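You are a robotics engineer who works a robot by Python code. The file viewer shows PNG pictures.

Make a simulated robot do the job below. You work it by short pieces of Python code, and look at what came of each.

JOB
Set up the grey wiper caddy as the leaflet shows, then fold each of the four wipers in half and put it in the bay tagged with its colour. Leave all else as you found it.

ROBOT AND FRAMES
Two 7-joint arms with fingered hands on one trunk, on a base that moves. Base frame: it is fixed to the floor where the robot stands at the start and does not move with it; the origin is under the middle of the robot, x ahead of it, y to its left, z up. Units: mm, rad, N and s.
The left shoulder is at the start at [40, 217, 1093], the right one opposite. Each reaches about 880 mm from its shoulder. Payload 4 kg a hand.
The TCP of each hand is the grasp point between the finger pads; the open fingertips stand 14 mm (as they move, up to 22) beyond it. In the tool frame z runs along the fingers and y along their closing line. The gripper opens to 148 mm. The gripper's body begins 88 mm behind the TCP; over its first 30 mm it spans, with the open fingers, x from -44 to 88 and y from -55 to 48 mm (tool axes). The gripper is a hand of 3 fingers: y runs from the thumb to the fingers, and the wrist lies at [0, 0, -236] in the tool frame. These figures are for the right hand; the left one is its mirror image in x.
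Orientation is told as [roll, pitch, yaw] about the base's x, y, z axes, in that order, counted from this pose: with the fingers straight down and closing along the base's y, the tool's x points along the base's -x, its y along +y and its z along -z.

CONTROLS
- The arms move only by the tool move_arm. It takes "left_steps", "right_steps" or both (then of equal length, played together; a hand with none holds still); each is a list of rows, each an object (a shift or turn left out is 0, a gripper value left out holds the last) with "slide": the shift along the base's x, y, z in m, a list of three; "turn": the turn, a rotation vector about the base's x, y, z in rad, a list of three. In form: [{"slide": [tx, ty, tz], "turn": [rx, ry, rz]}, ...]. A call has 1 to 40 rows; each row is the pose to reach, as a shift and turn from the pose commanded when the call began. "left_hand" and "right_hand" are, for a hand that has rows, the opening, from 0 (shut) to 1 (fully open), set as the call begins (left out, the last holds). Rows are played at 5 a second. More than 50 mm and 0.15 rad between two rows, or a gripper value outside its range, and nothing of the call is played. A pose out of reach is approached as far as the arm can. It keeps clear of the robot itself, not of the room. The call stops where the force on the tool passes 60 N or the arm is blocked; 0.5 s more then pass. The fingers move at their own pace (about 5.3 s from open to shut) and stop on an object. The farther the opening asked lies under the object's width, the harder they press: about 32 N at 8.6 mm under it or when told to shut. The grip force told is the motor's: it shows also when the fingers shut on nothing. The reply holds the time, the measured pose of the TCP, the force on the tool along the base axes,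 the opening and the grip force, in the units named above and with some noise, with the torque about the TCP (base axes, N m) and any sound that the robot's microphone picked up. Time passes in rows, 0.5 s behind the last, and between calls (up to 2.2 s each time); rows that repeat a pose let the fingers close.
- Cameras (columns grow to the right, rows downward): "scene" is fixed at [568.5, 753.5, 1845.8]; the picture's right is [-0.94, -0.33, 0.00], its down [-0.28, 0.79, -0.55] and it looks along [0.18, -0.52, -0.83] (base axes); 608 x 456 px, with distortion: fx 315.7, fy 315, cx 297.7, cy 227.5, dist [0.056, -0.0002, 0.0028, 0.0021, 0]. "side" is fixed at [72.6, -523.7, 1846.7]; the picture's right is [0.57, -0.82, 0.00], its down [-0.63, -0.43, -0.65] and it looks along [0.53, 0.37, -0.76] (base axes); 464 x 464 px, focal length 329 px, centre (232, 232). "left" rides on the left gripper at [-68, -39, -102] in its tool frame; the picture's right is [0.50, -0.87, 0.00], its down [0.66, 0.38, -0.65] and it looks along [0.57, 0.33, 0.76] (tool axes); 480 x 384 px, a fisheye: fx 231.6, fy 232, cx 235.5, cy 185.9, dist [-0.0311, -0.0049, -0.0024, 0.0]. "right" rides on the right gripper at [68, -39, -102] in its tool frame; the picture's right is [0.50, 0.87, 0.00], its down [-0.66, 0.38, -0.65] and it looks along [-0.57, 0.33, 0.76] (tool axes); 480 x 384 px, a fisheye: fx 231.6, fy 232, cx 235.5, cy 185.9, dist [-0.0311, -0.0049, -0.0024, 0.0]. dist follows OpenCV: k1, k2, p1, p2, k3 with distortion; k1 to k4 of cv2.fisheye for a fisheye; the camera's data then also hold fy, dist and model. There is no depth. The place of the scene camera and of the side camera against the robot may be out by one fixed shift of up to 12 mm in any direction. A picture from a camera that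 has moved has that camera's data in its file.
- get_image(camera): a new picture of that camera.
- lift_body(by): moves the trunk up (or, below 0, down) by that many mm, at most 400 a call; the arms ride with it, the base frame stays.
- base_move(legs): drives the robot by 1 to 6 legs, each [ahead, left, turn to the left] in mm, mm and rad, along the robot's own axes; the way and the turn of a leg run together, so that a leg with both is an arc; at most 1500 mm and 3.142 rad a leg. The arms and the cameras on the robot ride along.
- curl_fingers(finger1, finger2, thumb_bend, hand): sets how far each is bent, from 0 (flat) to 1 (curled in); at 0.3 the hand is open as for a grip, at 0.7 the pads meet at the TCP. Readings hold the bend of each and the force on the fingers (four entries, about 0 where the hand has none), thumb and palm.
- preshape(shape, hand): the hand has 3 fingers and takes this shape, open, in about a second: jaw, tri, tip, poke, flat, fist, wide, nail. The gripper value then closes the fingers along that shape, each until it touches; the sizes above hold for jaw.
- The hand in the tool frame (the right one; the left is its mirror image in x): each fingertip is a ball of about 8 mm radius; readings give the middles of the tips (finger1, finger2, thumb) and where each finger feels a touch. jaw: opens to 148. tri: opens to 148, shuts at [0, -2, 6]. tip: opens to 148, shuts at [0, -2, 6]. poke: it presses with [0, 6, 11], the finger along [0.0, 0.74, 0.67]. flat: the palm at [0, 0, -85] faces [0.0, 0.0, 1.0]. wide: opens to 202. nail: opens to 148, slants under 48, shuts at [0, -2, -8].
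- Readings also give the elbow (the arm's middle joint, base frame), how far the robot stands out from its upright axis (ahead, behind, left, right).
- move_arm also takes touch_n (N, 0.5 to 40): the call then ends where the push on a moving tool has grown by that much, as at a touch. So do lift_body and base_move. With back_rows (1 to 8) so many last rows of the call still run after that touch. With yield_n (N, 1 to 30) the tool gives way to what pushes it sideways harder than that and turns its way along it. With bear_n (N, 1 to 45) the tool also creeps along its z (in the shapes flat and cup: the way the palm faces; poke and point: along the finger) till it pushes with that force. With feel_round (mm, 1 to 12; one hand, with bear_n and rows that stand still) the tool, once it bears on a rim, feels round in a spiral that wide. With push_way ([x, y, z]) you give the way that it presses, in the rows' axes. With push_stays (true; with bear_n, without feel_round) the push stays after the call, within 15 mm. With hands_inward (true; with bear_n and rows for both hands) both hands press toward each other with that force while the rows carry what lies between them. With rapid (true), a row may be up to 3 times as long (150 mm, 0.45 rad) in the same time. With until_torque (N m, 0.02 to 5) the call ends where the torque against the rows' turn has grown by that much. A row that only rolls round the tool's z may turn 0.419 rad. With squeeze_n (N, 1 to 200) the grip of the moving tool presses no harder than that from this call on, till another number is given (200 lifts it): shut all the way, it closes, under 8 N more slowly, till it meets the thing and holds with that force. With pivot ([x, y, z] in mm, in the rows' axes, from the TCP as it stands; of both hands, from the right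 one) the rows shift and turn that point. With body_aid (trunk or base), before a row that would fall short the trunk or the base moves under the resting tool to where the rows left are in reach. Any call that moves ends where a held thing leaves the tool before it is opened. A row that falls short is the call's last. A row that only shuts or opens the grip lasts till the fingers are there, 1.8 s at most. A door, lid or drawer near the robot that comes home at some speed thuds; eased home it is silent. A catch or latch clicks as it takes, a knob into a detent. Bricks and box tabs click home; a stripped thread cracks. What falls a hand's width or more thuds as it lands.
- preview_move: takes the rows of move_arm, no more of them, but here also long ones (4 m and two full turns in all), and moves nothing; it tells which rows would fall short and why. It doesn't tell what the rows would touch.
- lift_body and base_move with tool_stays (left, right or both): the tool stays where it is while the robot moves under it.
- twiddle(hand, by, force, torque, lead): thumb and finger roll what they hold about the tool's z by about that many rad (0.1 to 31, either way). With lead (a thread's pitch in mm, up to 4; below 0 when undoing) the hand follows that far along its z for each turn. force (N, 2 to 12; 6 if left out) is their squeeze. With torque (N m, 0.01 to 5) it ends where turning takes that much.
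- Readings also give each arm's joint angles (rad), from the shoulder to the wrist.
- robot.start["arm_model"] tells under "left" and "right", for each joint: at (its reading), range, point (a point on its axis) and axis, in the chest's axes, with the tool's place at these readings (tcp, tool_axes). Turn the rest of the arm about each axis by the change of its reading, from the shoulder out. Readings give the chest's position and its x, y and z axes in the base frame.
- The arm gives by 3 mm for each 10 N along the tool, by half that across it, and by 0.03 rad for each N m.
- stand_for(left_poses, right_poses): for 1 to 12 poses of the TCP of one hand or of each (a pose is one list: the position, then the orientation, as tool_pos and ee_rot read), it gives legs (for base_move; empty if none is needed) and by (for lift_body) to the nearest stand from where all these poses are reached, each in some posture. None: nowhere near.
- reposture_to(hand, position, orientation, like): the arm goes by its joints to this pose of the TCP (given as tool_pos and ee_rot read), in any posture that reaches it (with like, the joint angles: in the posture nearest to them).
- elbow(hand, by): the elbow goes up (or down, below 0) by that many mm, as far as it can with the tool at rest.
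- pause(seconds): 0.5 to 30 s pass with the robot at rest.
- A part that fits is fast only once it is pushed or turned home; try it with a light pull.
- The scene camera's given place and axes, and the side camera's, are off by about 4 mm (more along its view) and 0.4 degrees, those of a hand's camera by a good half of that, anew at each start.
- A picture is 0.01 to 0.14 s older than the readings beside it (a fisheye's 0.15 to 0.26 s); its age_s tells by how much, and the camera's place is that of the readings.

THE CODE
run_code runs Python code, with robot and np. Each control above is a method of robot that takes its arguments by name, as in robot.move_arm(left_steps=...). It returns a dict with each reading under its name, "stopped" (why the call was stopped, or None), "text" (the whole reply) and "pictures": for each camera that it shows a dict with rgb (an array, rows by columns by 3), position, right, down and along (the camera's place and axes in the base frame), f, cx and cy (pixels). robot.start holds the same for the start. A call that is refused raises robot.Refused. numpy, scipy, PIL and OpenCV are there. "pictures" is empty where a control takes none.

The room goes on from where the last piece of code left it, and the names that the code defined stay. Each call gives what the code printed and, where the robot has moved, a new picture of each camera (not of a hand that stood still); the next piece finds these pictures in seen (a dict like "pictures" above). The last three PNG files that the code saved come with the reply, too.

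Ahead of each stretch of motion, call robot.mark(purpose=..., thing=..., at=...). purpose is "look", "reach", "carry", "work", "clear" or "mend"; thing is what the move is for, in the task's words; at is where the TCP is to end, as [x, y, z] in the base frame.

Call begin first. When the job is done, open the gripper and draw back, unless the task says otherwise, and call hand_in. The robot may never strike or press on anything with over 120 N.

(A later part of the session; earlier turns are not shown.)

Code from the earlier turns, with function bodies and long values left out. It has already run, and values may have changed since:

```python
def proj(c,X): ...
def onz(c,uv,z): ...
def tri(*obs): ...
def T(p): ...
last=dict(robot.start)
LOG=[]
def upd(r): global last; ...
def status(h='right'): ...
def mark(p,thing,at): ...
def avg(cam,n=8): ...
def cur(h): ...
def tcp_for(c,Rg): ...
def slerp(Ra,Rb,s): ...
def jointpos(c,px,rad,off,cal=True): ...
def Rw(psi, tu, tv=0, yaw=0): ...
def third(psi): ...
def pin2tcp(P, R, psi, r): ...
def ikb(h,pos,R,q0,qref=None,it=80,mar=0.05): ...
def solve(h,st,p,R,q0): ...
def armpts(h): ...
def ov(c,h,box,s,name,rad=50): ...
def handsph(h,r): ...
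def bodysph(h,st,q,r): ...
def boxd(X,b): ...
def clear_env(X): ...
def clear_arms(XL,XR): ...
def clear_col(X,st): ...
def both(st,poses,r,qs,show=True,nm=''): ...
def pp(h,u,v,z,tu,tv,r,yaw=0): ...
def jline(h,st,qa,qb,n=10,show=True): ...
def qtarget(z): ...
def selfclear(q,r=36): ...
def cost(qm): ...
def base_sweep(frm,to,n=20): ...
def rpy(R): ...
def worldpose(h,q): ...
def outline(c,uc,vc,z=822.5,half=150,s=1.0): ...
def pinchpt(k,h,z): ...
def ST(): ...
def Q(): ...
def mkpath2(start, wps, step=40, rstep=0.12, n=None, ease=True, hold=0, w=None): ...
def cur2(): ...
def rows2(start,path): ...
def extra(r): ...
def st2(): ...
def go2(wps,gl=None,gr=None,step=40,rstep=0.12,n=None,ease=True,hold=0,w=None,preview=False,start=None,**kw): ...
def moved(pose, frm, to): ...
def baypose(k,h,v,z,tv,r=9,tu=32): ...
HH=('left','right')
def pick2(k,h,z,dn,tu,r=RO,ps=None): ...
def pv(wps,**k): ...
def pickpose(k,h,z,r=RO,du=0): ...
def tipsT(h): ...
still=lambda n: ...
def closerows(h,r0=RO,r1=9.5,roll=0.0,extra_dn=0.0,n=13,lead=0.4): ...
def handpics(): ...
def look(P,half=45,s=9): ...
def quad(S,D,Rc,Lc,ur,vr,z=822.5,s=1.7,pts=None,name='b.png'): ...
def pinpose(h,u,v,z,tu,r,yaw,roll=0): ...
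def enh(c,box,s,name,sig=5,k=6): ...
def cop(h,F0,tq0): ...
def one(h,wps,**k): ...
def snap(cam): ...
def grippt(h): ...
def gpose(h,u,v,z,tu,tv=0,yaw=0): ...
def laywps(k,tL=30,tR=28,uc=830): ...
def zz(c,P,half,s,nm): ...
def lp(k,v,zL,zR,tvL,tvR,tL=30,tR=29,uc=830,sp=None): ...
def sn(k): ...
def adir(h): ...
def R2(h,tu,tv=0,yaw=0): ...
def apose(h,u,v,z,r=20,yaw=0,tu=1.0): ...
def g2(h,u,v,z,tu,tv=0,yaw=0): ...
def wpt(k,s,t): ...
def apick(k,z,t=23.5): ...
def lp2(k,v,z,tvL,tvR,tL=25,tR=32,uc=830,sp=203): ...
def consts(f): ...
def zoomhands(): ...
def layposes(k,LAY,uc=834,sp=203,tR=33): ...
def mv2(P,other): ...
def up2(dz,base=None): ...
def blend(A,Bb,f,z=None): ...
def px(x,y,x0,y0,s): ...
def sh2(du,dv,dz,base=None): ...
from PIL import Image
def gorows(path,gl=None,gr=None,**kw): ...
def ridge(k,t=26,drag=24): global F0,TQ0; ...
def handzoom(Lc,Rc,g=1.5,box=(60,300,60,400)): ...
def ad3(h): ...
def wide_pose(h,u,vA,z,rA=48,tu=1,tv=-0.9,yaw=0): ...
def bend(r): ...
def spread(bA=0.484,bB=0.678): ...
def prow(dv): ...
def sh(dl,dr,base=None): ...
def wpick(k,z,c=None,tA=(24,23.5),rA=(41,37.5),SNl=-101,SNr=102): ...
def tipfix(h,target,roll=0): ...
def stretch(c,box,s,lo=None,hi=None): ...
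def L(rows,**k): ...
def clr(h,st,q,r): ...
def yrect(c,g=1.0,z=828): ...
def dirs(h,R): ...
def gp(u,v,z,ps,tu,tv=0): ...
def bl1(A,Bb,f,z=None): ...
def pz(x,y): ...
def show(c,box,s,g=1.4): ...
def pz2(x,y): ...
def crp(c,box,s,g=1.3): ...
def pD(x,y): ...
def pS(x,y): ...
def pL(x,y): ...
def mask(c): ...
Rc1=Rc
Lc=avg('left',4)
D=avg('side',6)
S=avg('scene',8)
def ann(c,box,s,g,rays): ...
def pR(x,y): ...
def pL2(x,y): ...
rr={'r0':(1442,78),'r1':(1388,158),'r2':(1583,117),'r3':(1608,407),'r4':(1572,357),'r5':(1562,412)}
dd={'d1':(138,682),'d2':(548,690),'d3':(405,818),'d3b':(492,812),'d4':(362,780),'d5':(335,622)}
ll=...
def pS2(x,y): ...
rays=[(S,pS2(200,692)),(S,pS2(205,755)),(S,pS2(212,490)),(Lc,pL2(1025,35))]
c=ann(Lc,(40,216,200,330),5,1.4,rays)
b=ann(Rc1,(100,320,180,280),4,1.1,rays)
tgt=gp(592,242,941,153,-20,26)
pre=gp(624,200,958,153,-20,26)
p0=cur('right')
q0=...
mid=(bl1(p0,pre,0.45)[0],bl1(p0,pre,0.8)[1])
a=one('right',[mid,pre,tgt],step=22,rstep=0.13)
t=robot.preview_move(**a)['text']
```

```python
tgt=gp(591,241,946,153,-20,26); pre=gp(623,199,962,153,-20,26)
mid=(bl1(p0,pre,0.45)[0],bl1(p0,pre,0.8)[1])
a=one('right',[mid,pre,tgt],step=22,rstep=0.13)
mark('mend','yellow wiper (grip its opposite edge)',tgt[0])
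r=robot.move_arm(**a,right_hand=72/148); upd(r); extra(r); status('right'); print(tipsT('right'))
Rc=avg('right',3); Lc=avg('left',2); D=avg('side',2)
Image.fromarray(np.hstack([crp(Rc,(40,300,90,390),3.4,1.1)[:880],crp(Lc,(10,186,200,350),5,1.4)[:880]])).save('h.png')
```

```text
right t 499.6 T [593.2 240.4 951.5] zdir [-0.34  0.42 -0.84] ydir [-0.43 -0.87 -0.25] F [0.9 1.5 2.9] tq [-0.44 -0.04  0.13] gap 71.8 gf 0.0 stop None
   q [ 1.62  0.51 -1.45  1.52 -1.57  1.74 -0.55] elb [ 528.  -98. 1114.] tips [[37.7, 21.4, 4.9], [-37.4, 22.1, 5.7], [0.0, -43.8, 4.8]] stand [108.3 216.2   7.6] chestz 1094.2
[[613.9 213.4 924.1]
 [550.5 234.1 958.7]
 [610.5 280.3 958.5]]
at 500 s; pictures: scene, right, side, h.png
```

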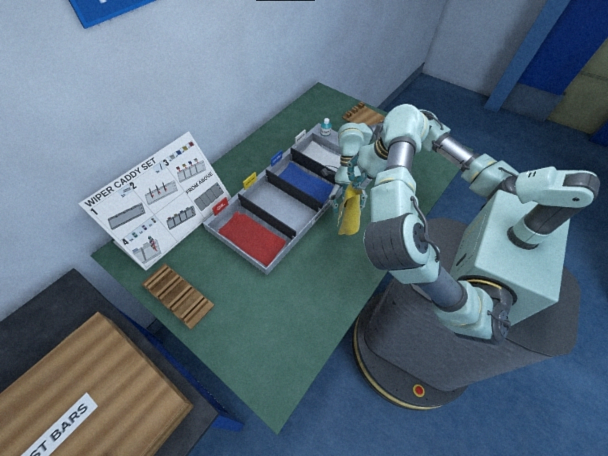

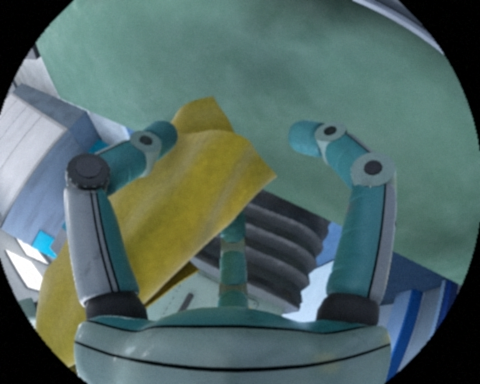

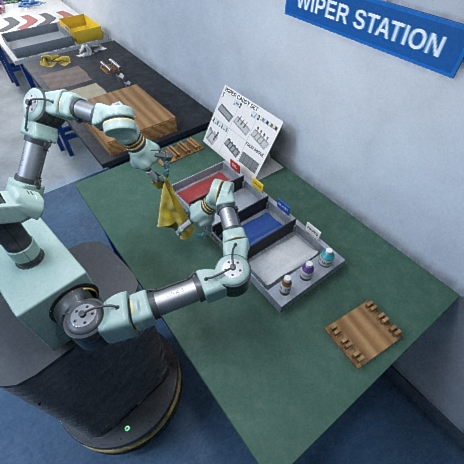

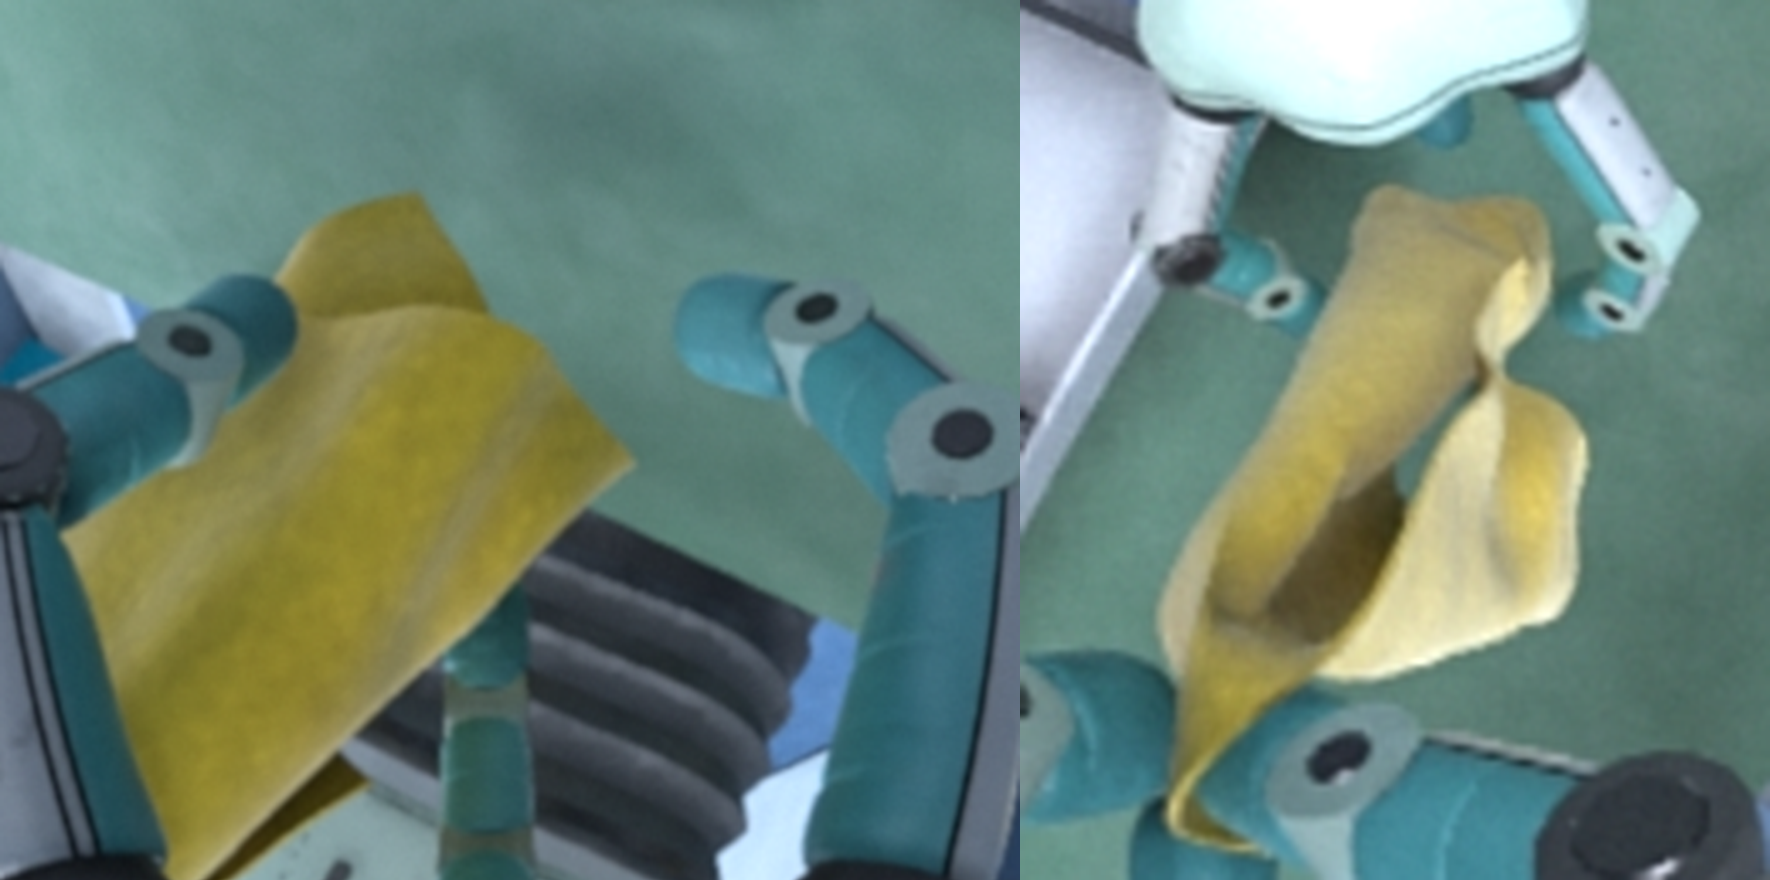

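```python
r=robot.curl_fingers(finger1=0.708,finger2=0.708,thumb_bend=0.722,hand='right'); upd(r)
print(tipsT('right'),last['right_bend'],last['right_fingertips'])
Rc=snap('right'); Lc=snap('left')
Image.fromarray(np.hstack([crp(Rc,(40,300,90,390),3.4,1.1)[:880],crp(Lc,(10,186,200,350),5,1.4)[:880]])).save('h.png')
```

```text
[[596.1 236.6 940.9]
 [578.9 242.1 948.1]
 [594.9 247.  949.5]] [0.69, 0.67, 0.7] [[8.6, 4.9, 6.6], [-10.7, 5.7, 8.6], [0.6, -5.8, 4.0]]
at 502 s; pictures: scene, right, side, h.png
```

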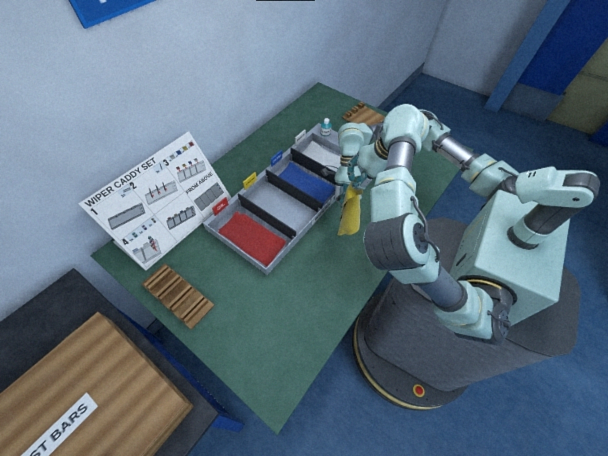

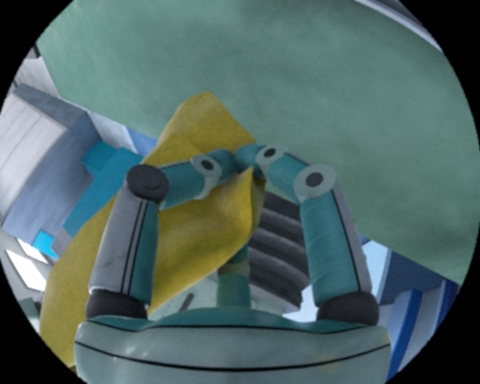

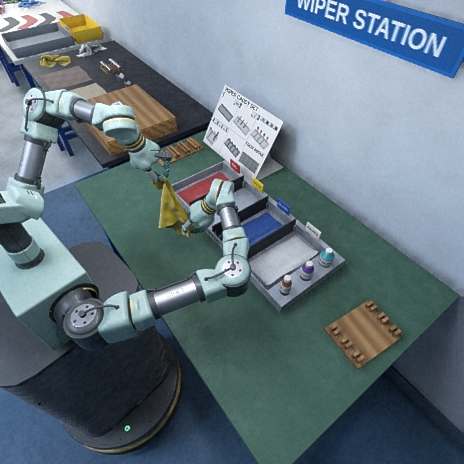

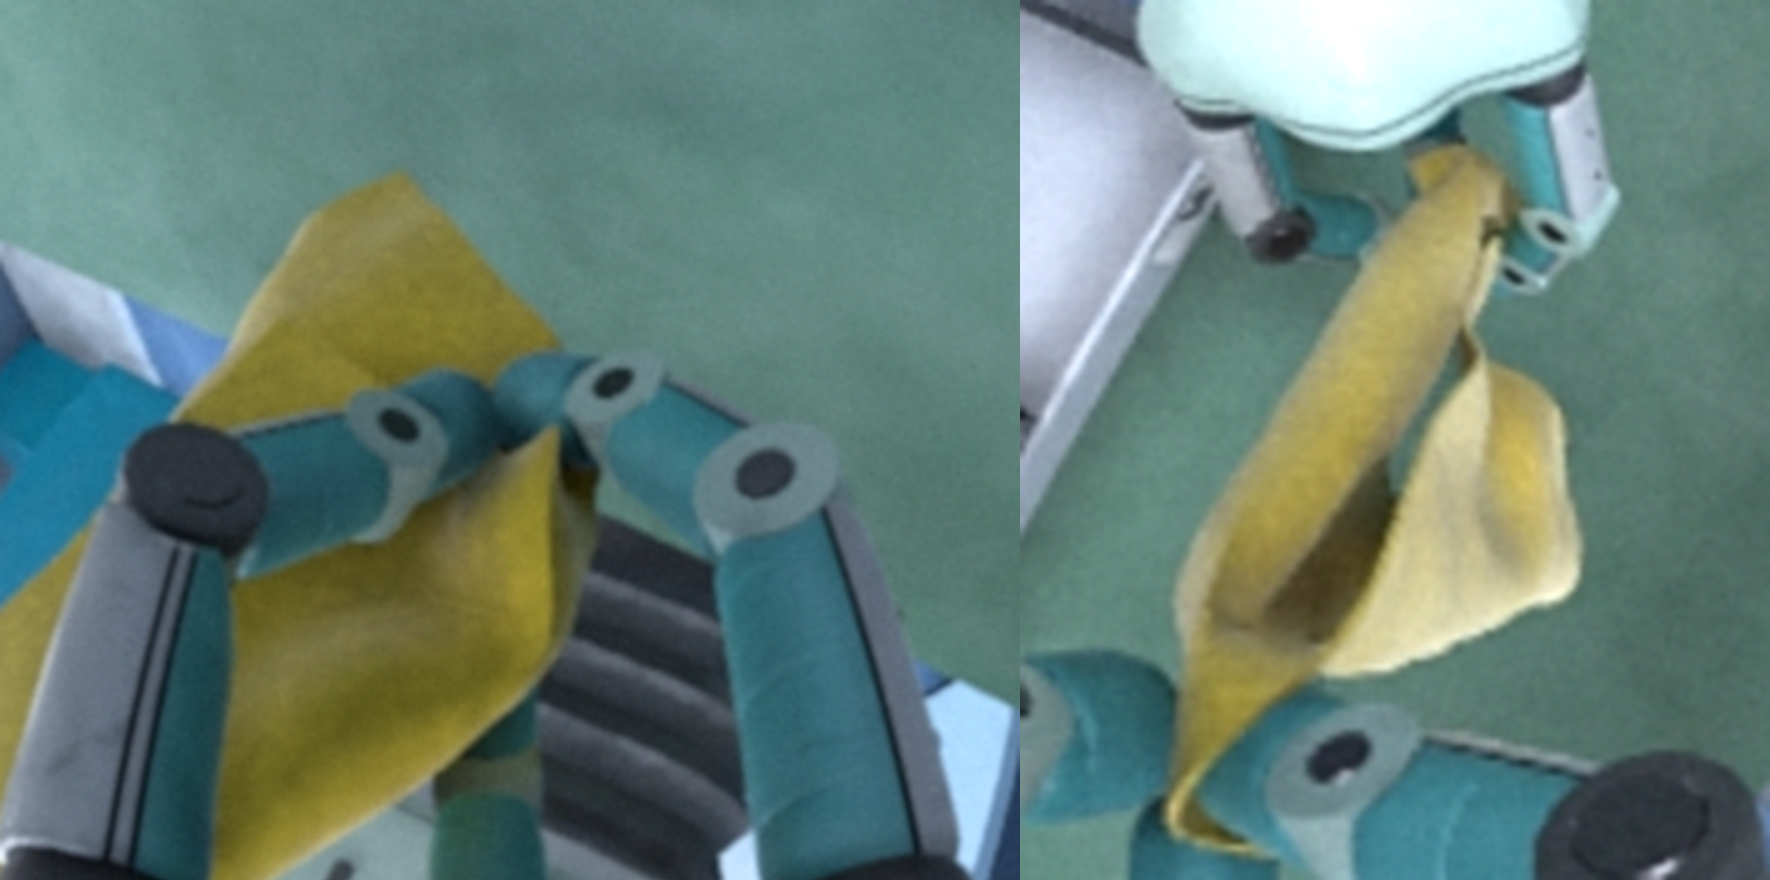

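```python
gL=np.array([555.9,301.2,1165.6]); gR=np.array([589.9,241.9,946.2])
print(np.linalg.norm(gR-gL))
m0=(gL+gR)/2; m1=np.array([531,300,1055.]); d0=(gR-gL)/np.linalg.norm(gR-gL); d1=np.array([1.,0,0])
om=np.arccos(d0@d1); Wv=[]
for f in (0.2,0.4,0.6,0.8,1):
    dv=(np.sin((1-f)*om)*d0+np.sin(f*om)*d1)/np.sin(om); m=m0*(1-f)+m1*f; Ln=229-10*min(1,f*2.5)
    pl=m-dv*Ln/2; pr=m+dv*Ln/2
    Wv.append({'left':gp(*pl,-30,20*(1-f)+2*f,-4*f),'right':gp(*pr,153+12*f,-20*(1-f)+2*f,26*(1-f)+4*f)})
q0={h:np.array(last[h+'_joint angles']) for h in HH}
for w_ in Wv: q0=both(ST(),w_,8,q0)
s0=cur2(); print(pv(Wv))
```

```text
229.8017623953305
    left e 0 sw 462 [ 2.4   0.34 -1.7   1.75 -1.6   1.81 -1.41] elb [ 340.  562. 1355.] ('div1', np.float64(307.8)) col 254.2
    right e 0 sw 534 [ 1.68  0.42 -1.51  1.4  -1.63  1.79 -0.63] elb [ 528.  -69. 1138.] ('div1', np.float64(80.2)) col 239.7
     arms (np.float64(126.4), 34, 33)
    left e 0 sw 438 [ 2.38  0.38 -1.66  1.86 -1.56  1.8  -1.33] elb [ 341.  575. 1348.] ('div1', np.float64(311.5)) col 219.9
    right e 0 sw 546 [ 1.76  0.35 -1.56  1.33 -1.68  1.83 -0.66] elb [ 528.  -43. 1164.] ('div1', np.float64(87.8)) col 257.0
     arms (np.float64(121.3), 34, 40)
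    left e 0 sw 415 [ 2.34  0.4  -1.63  1.96 -1.52  1.78 -1.24] elb [ 346.  584. 1338.] ('div1', np.float64(313.2)) col 185.2
    right e 0 sw 557 [ 1.84  0.28 -1.6   1.26 -1.72  1.87 -0.7 ] elb [ 525.  -16. 1192.] ('div1', np.float64(106.7)) col 271.8
     arms (np.float64(116.4), 34, 40)
    left e 0 sw 394 [ 2.29  0.41 -1.61  2.04 -1.49  1.74 -1.16] elb [ 357.  590. 1323.] ('div1', np.float64(307.2)) col 150.8
    right e 0 sw 566 [ 1.92  0.2  -1.64  1.2  -1.76  1.92 -0.73] elb [ 516.   12. 1221.] ('div1', np.float64(134.0)) col 282.5
     arms (np.float64(116.8), 34, 39)
    left e 0 sw 380 [ 2.22  0.42 -1.61  2.1  -1.48  1.69 -1.09] elb [ 372.  593. 1304.] ('div1', np.float64(296.6)) col 120.7
    right e 0 sw 573 [ 2.01  0.12 -1.68  1.16 -1.79  1.97 -0.77] elb [ 503.   40. 1250.] ('div1', np.float64(166.9)) col 288.6
     arms (np.float64(111.7), 26, 26)
(7, ['every row is in reach'])
at 502 s; pictures: scene, side
```

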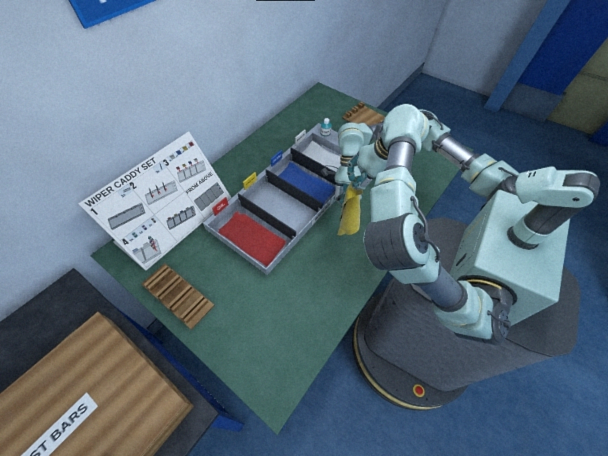

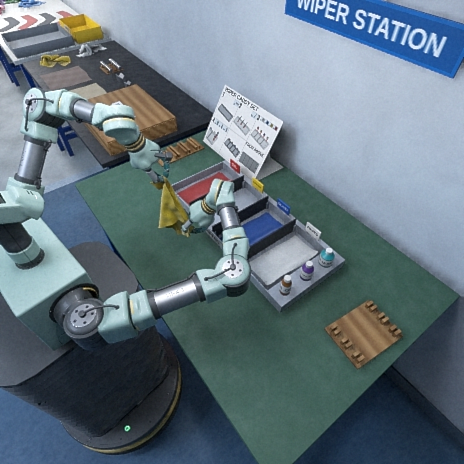

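```python
Wv=[]
for f in (0.2,0.4,0.6,0.8,1):
    dv=(np.sin((1-f)*om)*d0+np.sin(f*om)*d1)/np.sin(om); m=m0*(1-f)+m1*f; Ln=229-9*min(1,f*2.5)
    pl=m-dv*Ln/2; pr=m+dv*Ln/2
    Wv.append({'left':gp(*pl,-30,20*(1-f)+2*f,-4*f),'right':gp(*pr,153+37*f,-20*(1-f)+2*f,26*(1-f)+4*f)})
s0=cur2(); res=pv(Wv); print(res)
if res[1]==['every row is in reach']:
    mark('mend','yellow wiper (spread it between both hands)',Wv[-1]['right'][0])
    go2(Wv,step=18,rstep=0.08)
    D=snap('side'); S=snap('scene'); Rc=snap('right'); Lc=snap('left')
    top=np.hstack([crp(Rc,(0,300,40,440),2.2,1.1),crp(Lc,(0,300,40,440),2.2,1.4)])
    bot=np.hstack([crp(D,(170,280,110,220),8),crp(S,(150,260,300,410),8)])
    Image.fromarray(np.vstack([top,bot])).save('h.png')
```

```text
(8, ['every row is in reach'])
left t 506.1 T [ 420.8  302.  1061.3] zdir [ 0.04 -0.07 -1.  ] ydir [ 0.5   0.87 -0.04] F [-0.3 -1.   0. ] tq [ 0.18 -0.03  0.01] gap 0.7 gf 0.0 stop None
   q [ 2.23  0.43 -1.58  2.14 -1.48  1.69 -1.05] elb [ 374.  596. 1305.] tips [[-9.3, 6.7, 7.4], [10.0, 5.9, 7.3], [0.6, -7.3, 4.9]] stand [108.3 216.2   7.6] chestz 1094.2
   ff [0.0, 0.1, 0.0, 0.0, 0.1, 0.0] meanF [-0.48, -0.52, -1.35]
right t 506.1 T [ 640.7  299.5 1060.6] zdir [ 0.04  0.07 -1.  ] ydir [ 0.17 -0.98 -0.06] F [-0.2  0.  -0.2] tq [-0.01 -0.03  0.  ] gap 0.0 gf 0.1 stop None
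   q [ 2.04  0.14 -1.69  1.23 -1.77  1.95 -1.16] elb [ 506.   31. 1256.] tips [[7.7, 4.9, 6.4], [-10.7, 5.7, 8.6], [0.6, -5.8, 4.0]] stand [108.3 216.2   7.6] chestz 1094.2
   ff [0.0, 0.0, 0.0, 0.0, 0.1, 0.1] meanF [1.39, 0.89, 2.81]
at 506 s; pictures: scene, right, left, side, h.png
```

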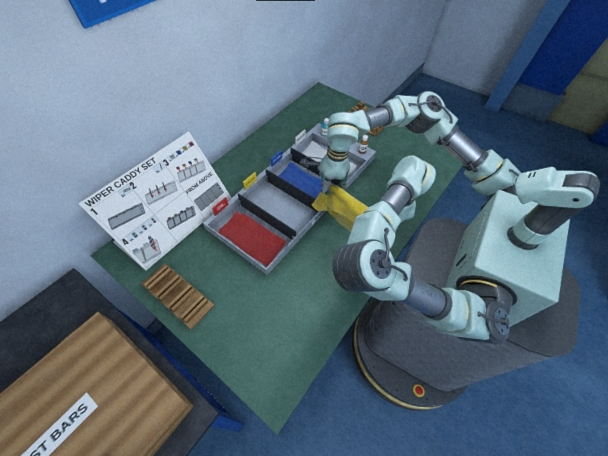

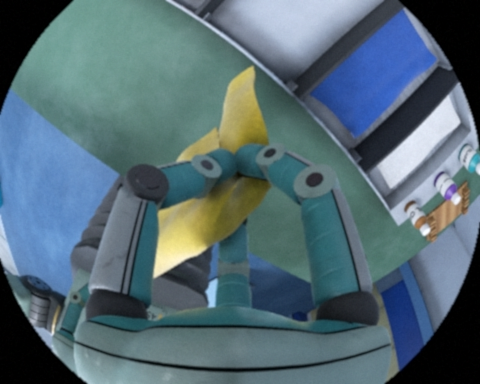

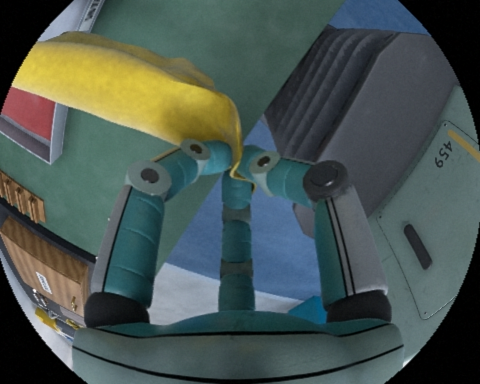

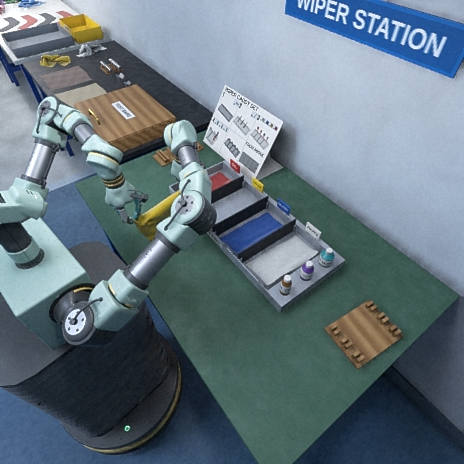

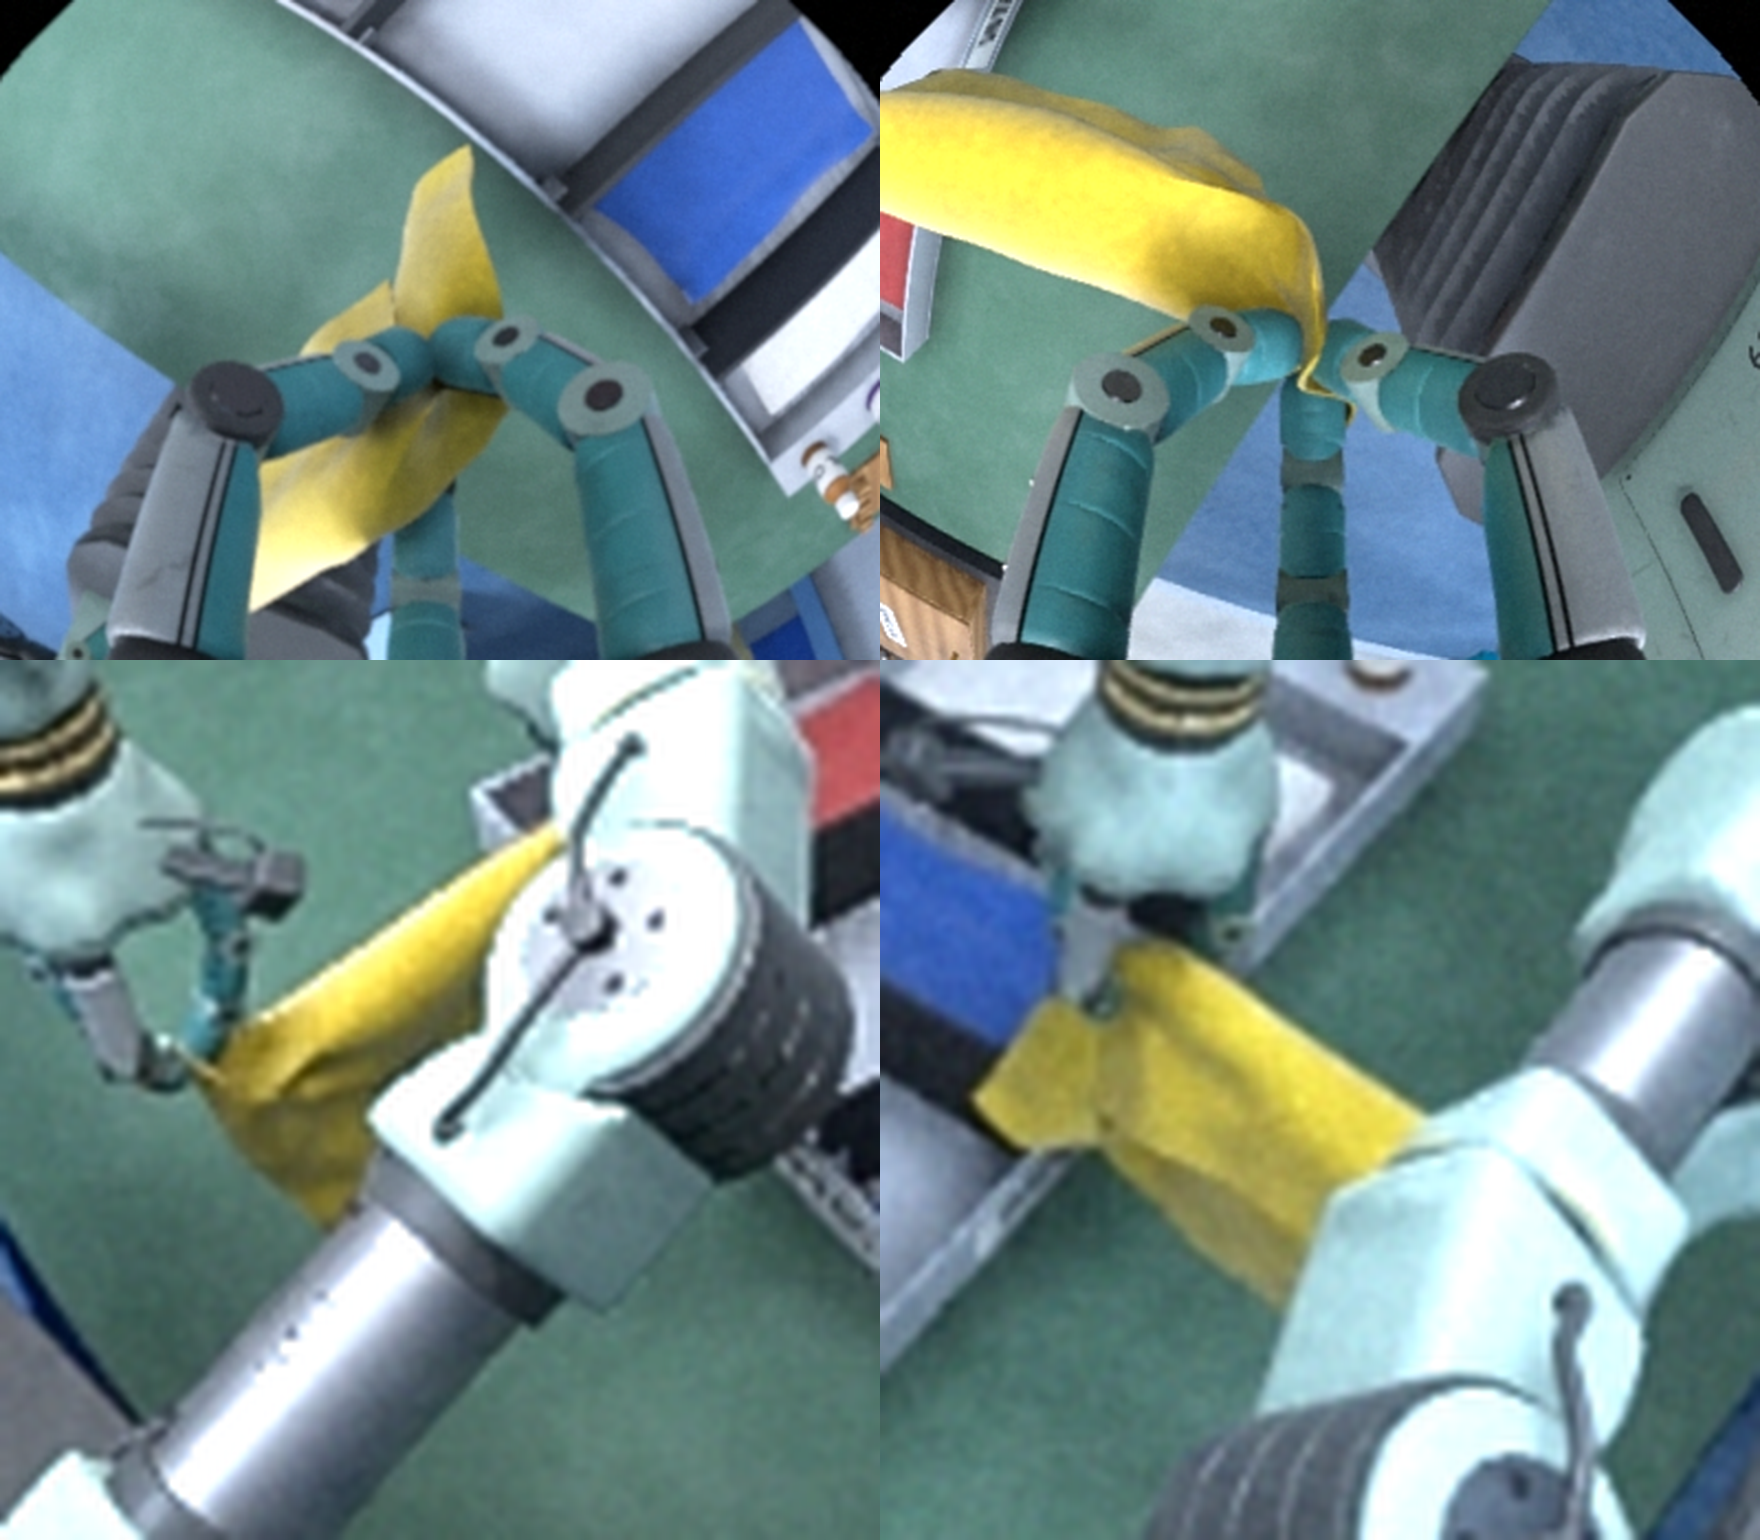

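```python
_=avg('side',6)
D=avg('side',4); S=avg('scene',6); Rc=avg('right',3); Lc=avg('left',3)
top=np.hstack([crp(Rc,(30,290,100,360),3.4,1.1)[:880,:880],crp(Lc,(0,260,0,260),3.4,1.4)[:880,:880]])
bot=np.hstack([crp(D,(190,270,120,200),11),crp(S,(170,250,305,385),11)])
Image.fromarray(np.vstack([top,bot])).save('h.png')
```

```text
at 506 s; pictures: h.png
```

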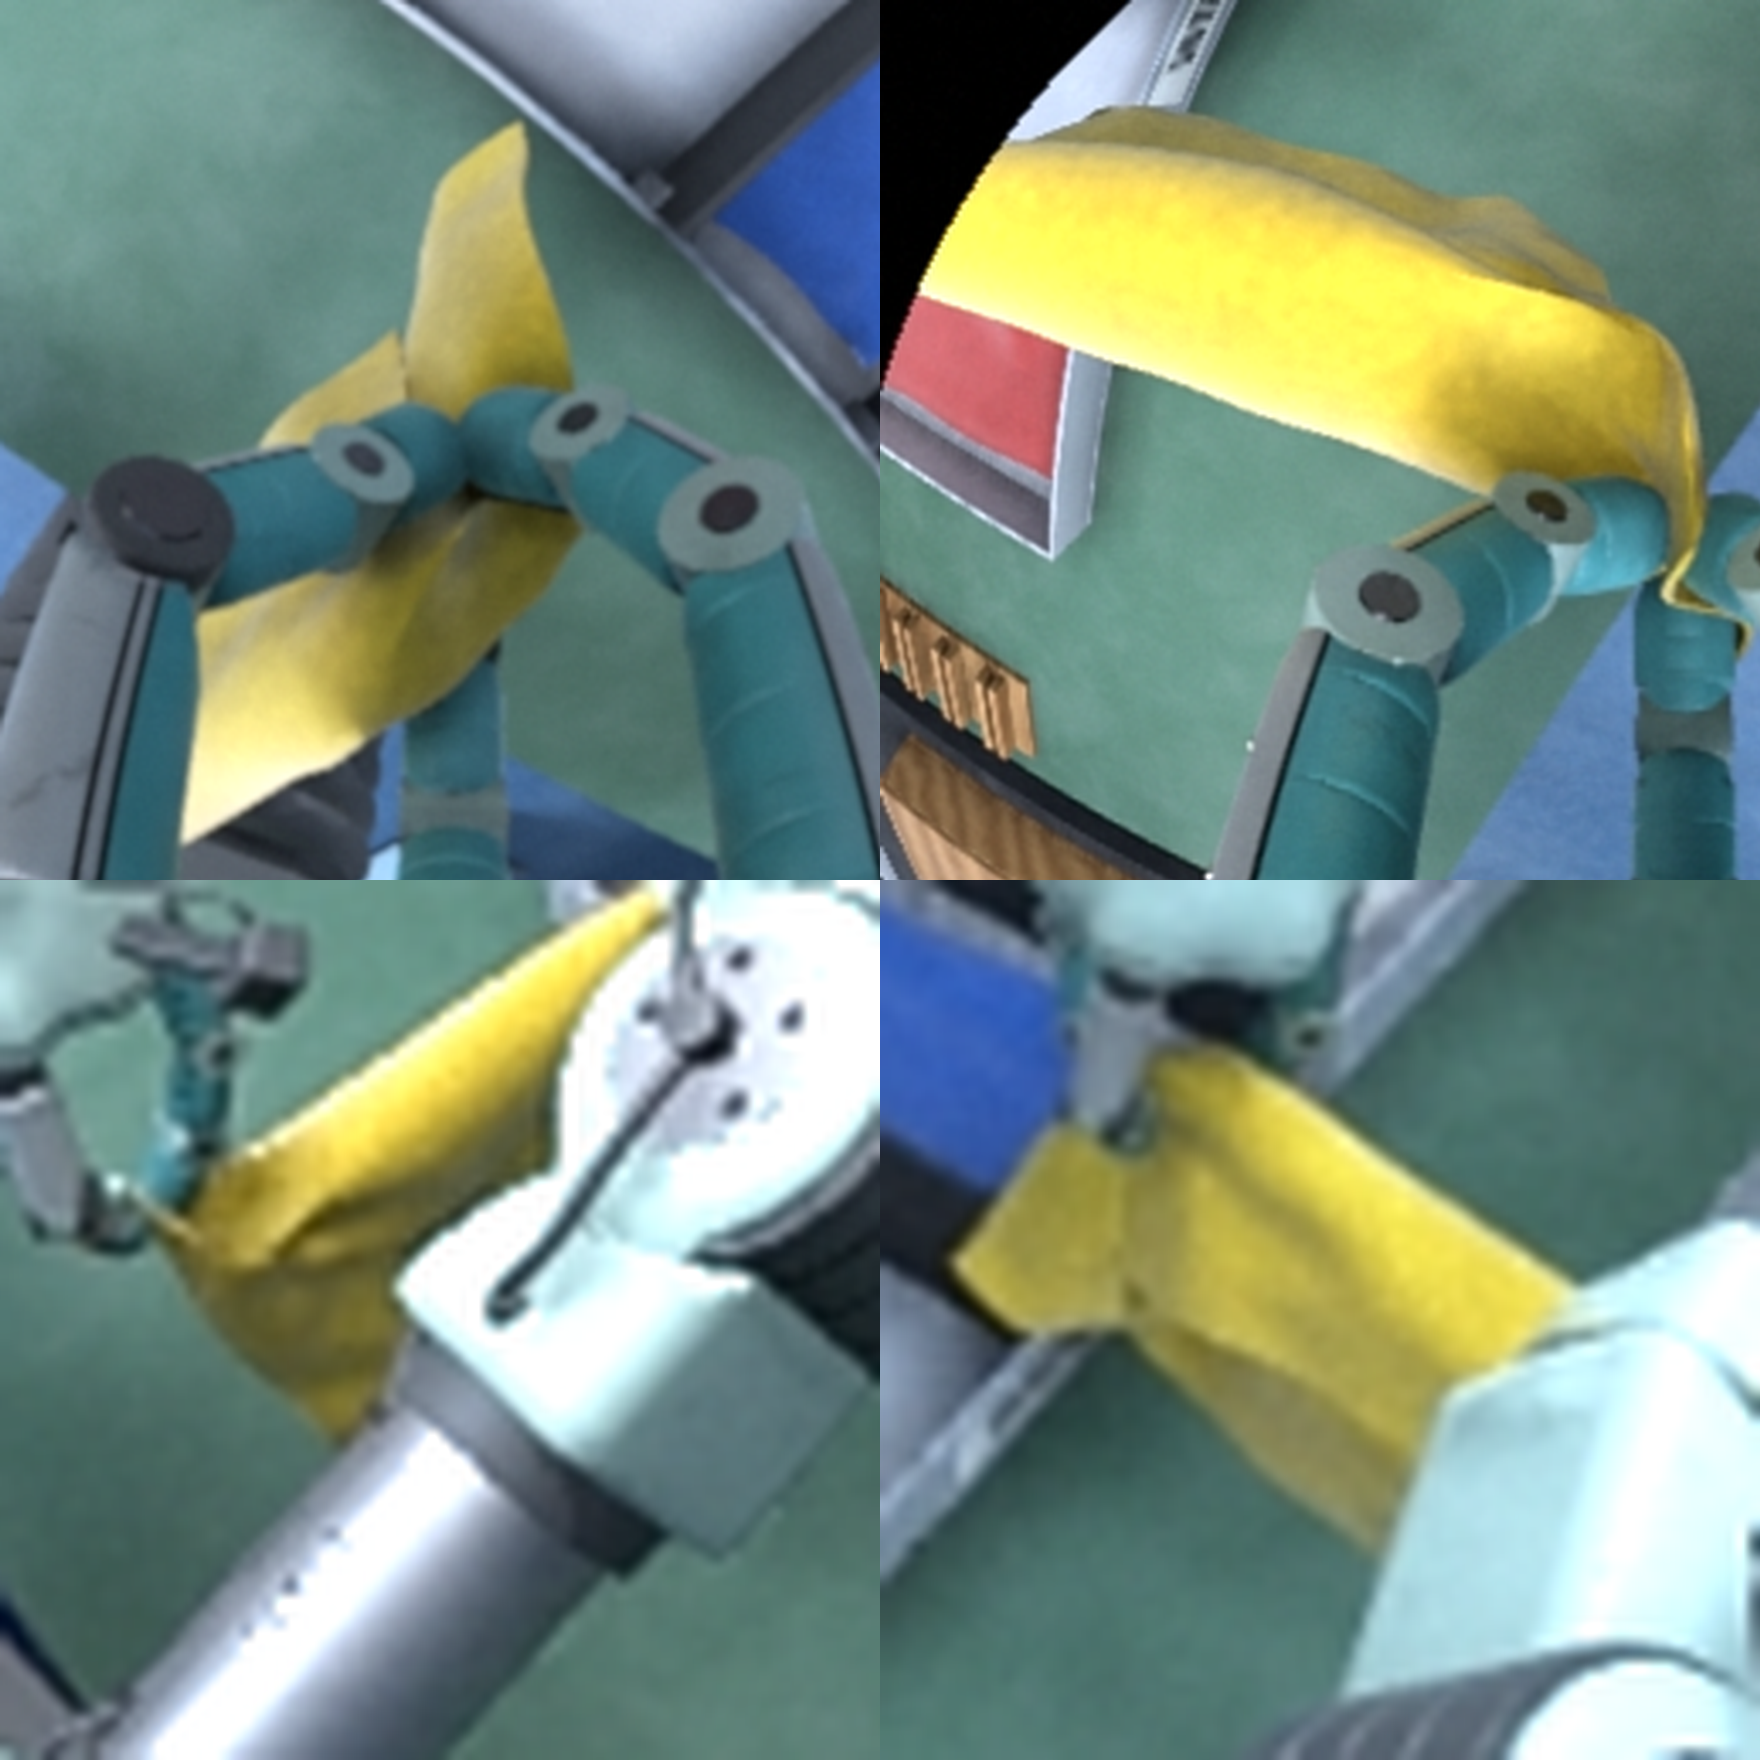

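```python
S=avg('scene');D=avg('side');Rc=avg('right');Lc=avg('left')
st2()
def full(c,s,g=1.2):
    a=np.clip(np.array(c.get('fl',c['rgb']),float)*g,0,255).astype(np.uint8)
    return Image.fromarray(a).resize((int(a.shape[1]*s),int(a.shape[0]*s)),Image.LANCZOS)
full(S,2.2).save('a.png');full(D,2.4).save('b.png')
Image.fromarray(np.hstack([np.array(full(Lc,1.7,1.4)),np.array(full(Rc,1.7,1.1))])).save('h.png')
```

```text
left t 506.1 T [ 420.8  302.  1061.3] zdir [ 0.04 -0.07 -1.  ] ydir [ 0.5   0.87 -0.04] F [-0.3 -1.   0. ] tq [ 0.18 -0.03  0.01] gap 0.7 gf 0.0 stop None
   q [ 2.23  0.43 -1.58  2.14 -1.48  1.69 -1.05] elb [ 374.  596. 1305.] tips [[-9.3, 6.7, 7.4], [10.0, 5.9, 7.3], [0.6, -7.3, 4.9]] stand [108.3 216.2   7.6] chestz 1094.2
   ff [0.0, 0.1, 0.0, 0.0, 0.1, 0.0] meanF [-0.48, -0.52, -1.35]
right t 506.1 T [ 640.7  299.5 1060.6] zdir [ 0.04  0.07 -1.  ] ydir [ 0.17 -0.98 -0.06] F [-0.2  0.  -0.2] tq [-0.01 -0.03  0.  ] gap 0.0 gf 0.1 stop None
   q [ 2.04  0.14 -1.69  1.23 -1.77  1.95 -1.16] elb [ 506.   31. 1256.] tips [[7.7, 4.9, 6.4], [-10.7, 5.7, 8.6], [0.6, -5.8, 4.0]] stand [108.3 216.2   7.6] chestz 1094.2
   ff [0.0, 0.0, 0.0, 0.0, 0.1, 0.1] meanF [1.39, 0.89, 2.81]
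at 506 s; pictures: a.png, b.png, h.png
```

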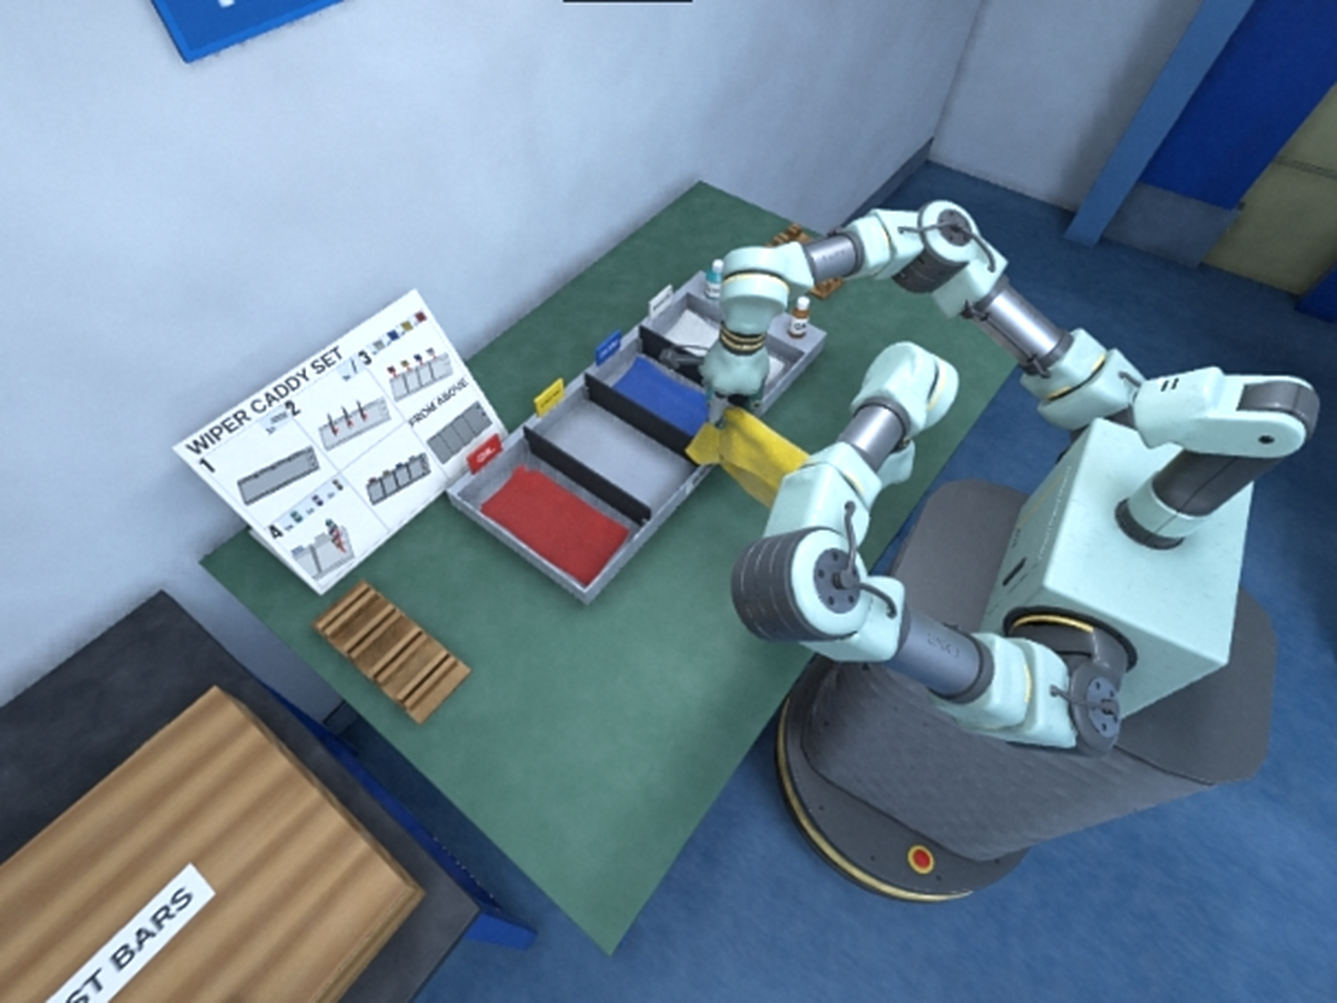

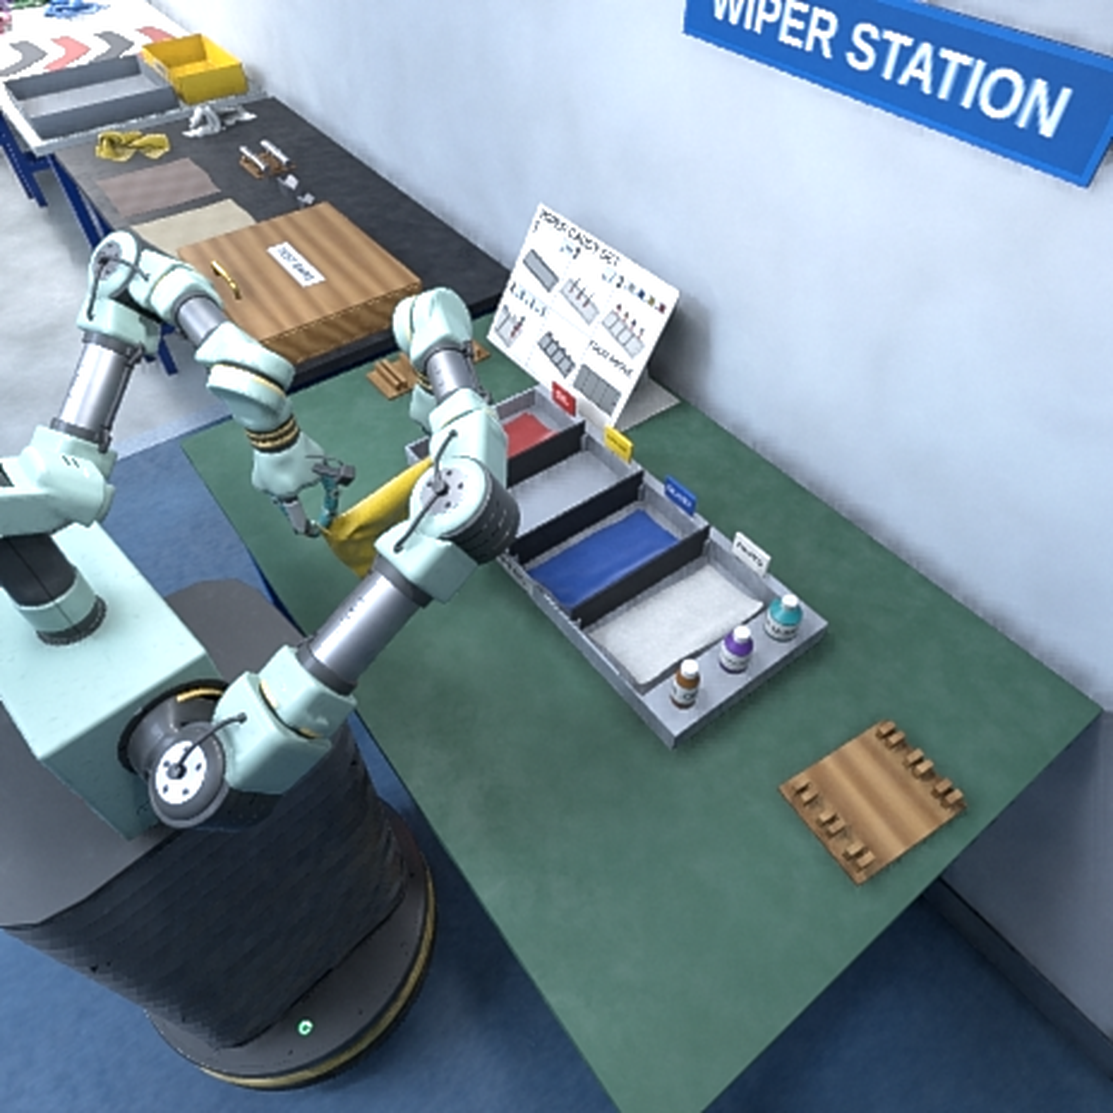

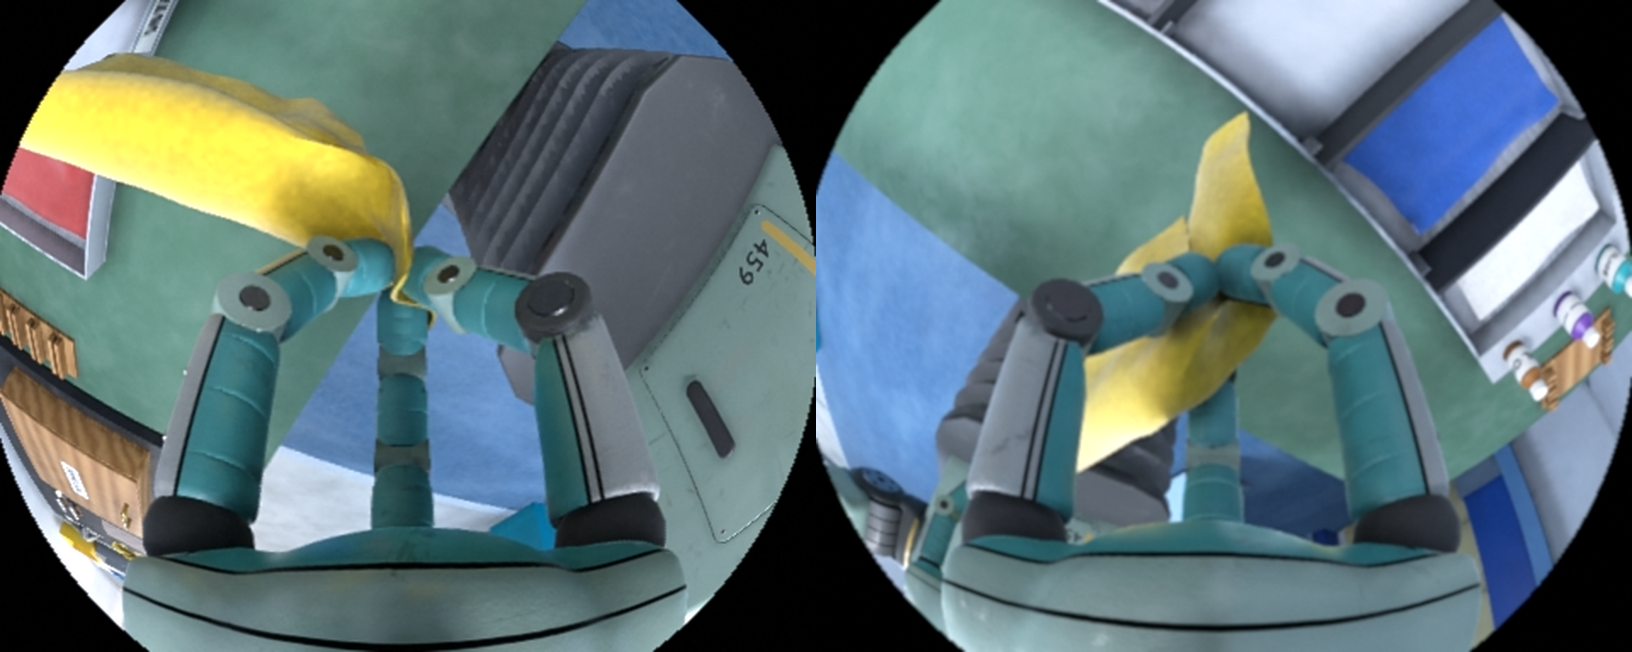

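```python
print(len(LOG)); print([k for k in LOG[-1].keys()])
s0=cur2()
def shp(du,v,z):
    # both pinches shifted so that left pinch is at v,z
    g=T(s0['left'][0]); return sh2(du,v-g[1],z+6-g[2],base=s0)
WL=[shp(-14,215,1035),shp(-20,185,1012),shp(-20,215,992),shp(-20,265,960),shp(-20,315,926),shp(-20,362,900)]
print(pv(WL+[shp(-20,340,878),shp(-20,312,838)]))
```

```text
199
['stopped', 'text', 'clock', 'left_tool_pos', 'left_ee_rot', 'left_contact_force', 'left_wrist_torque', 'left_finger_gap', 'left_finger_force', 'left_shape', 'left_bend', 'left_finger forces', 'left_fingertips', 'left_joint angles', 'left_elbow', 'right_tool_pos', 'right_ee_rot', 'right_contact_force', 'right_wrist_torque', 'right_finger_gap', 'right_finger_force', 'right_shape', 'right_bend', 'right_finger forces', 'right_fingertips', 'right_joint angles', 'right_elbow', "left joints allow a turn about the tool's z of", "right joints allow a turn about the tool's z of", 'trunk travel left (down, up)', 'robot x, y, heading', 'stands out', 'chest position', 'chest axes']
(12, ['every row is in reach'])
at 506 s; pictures: scene, side
```

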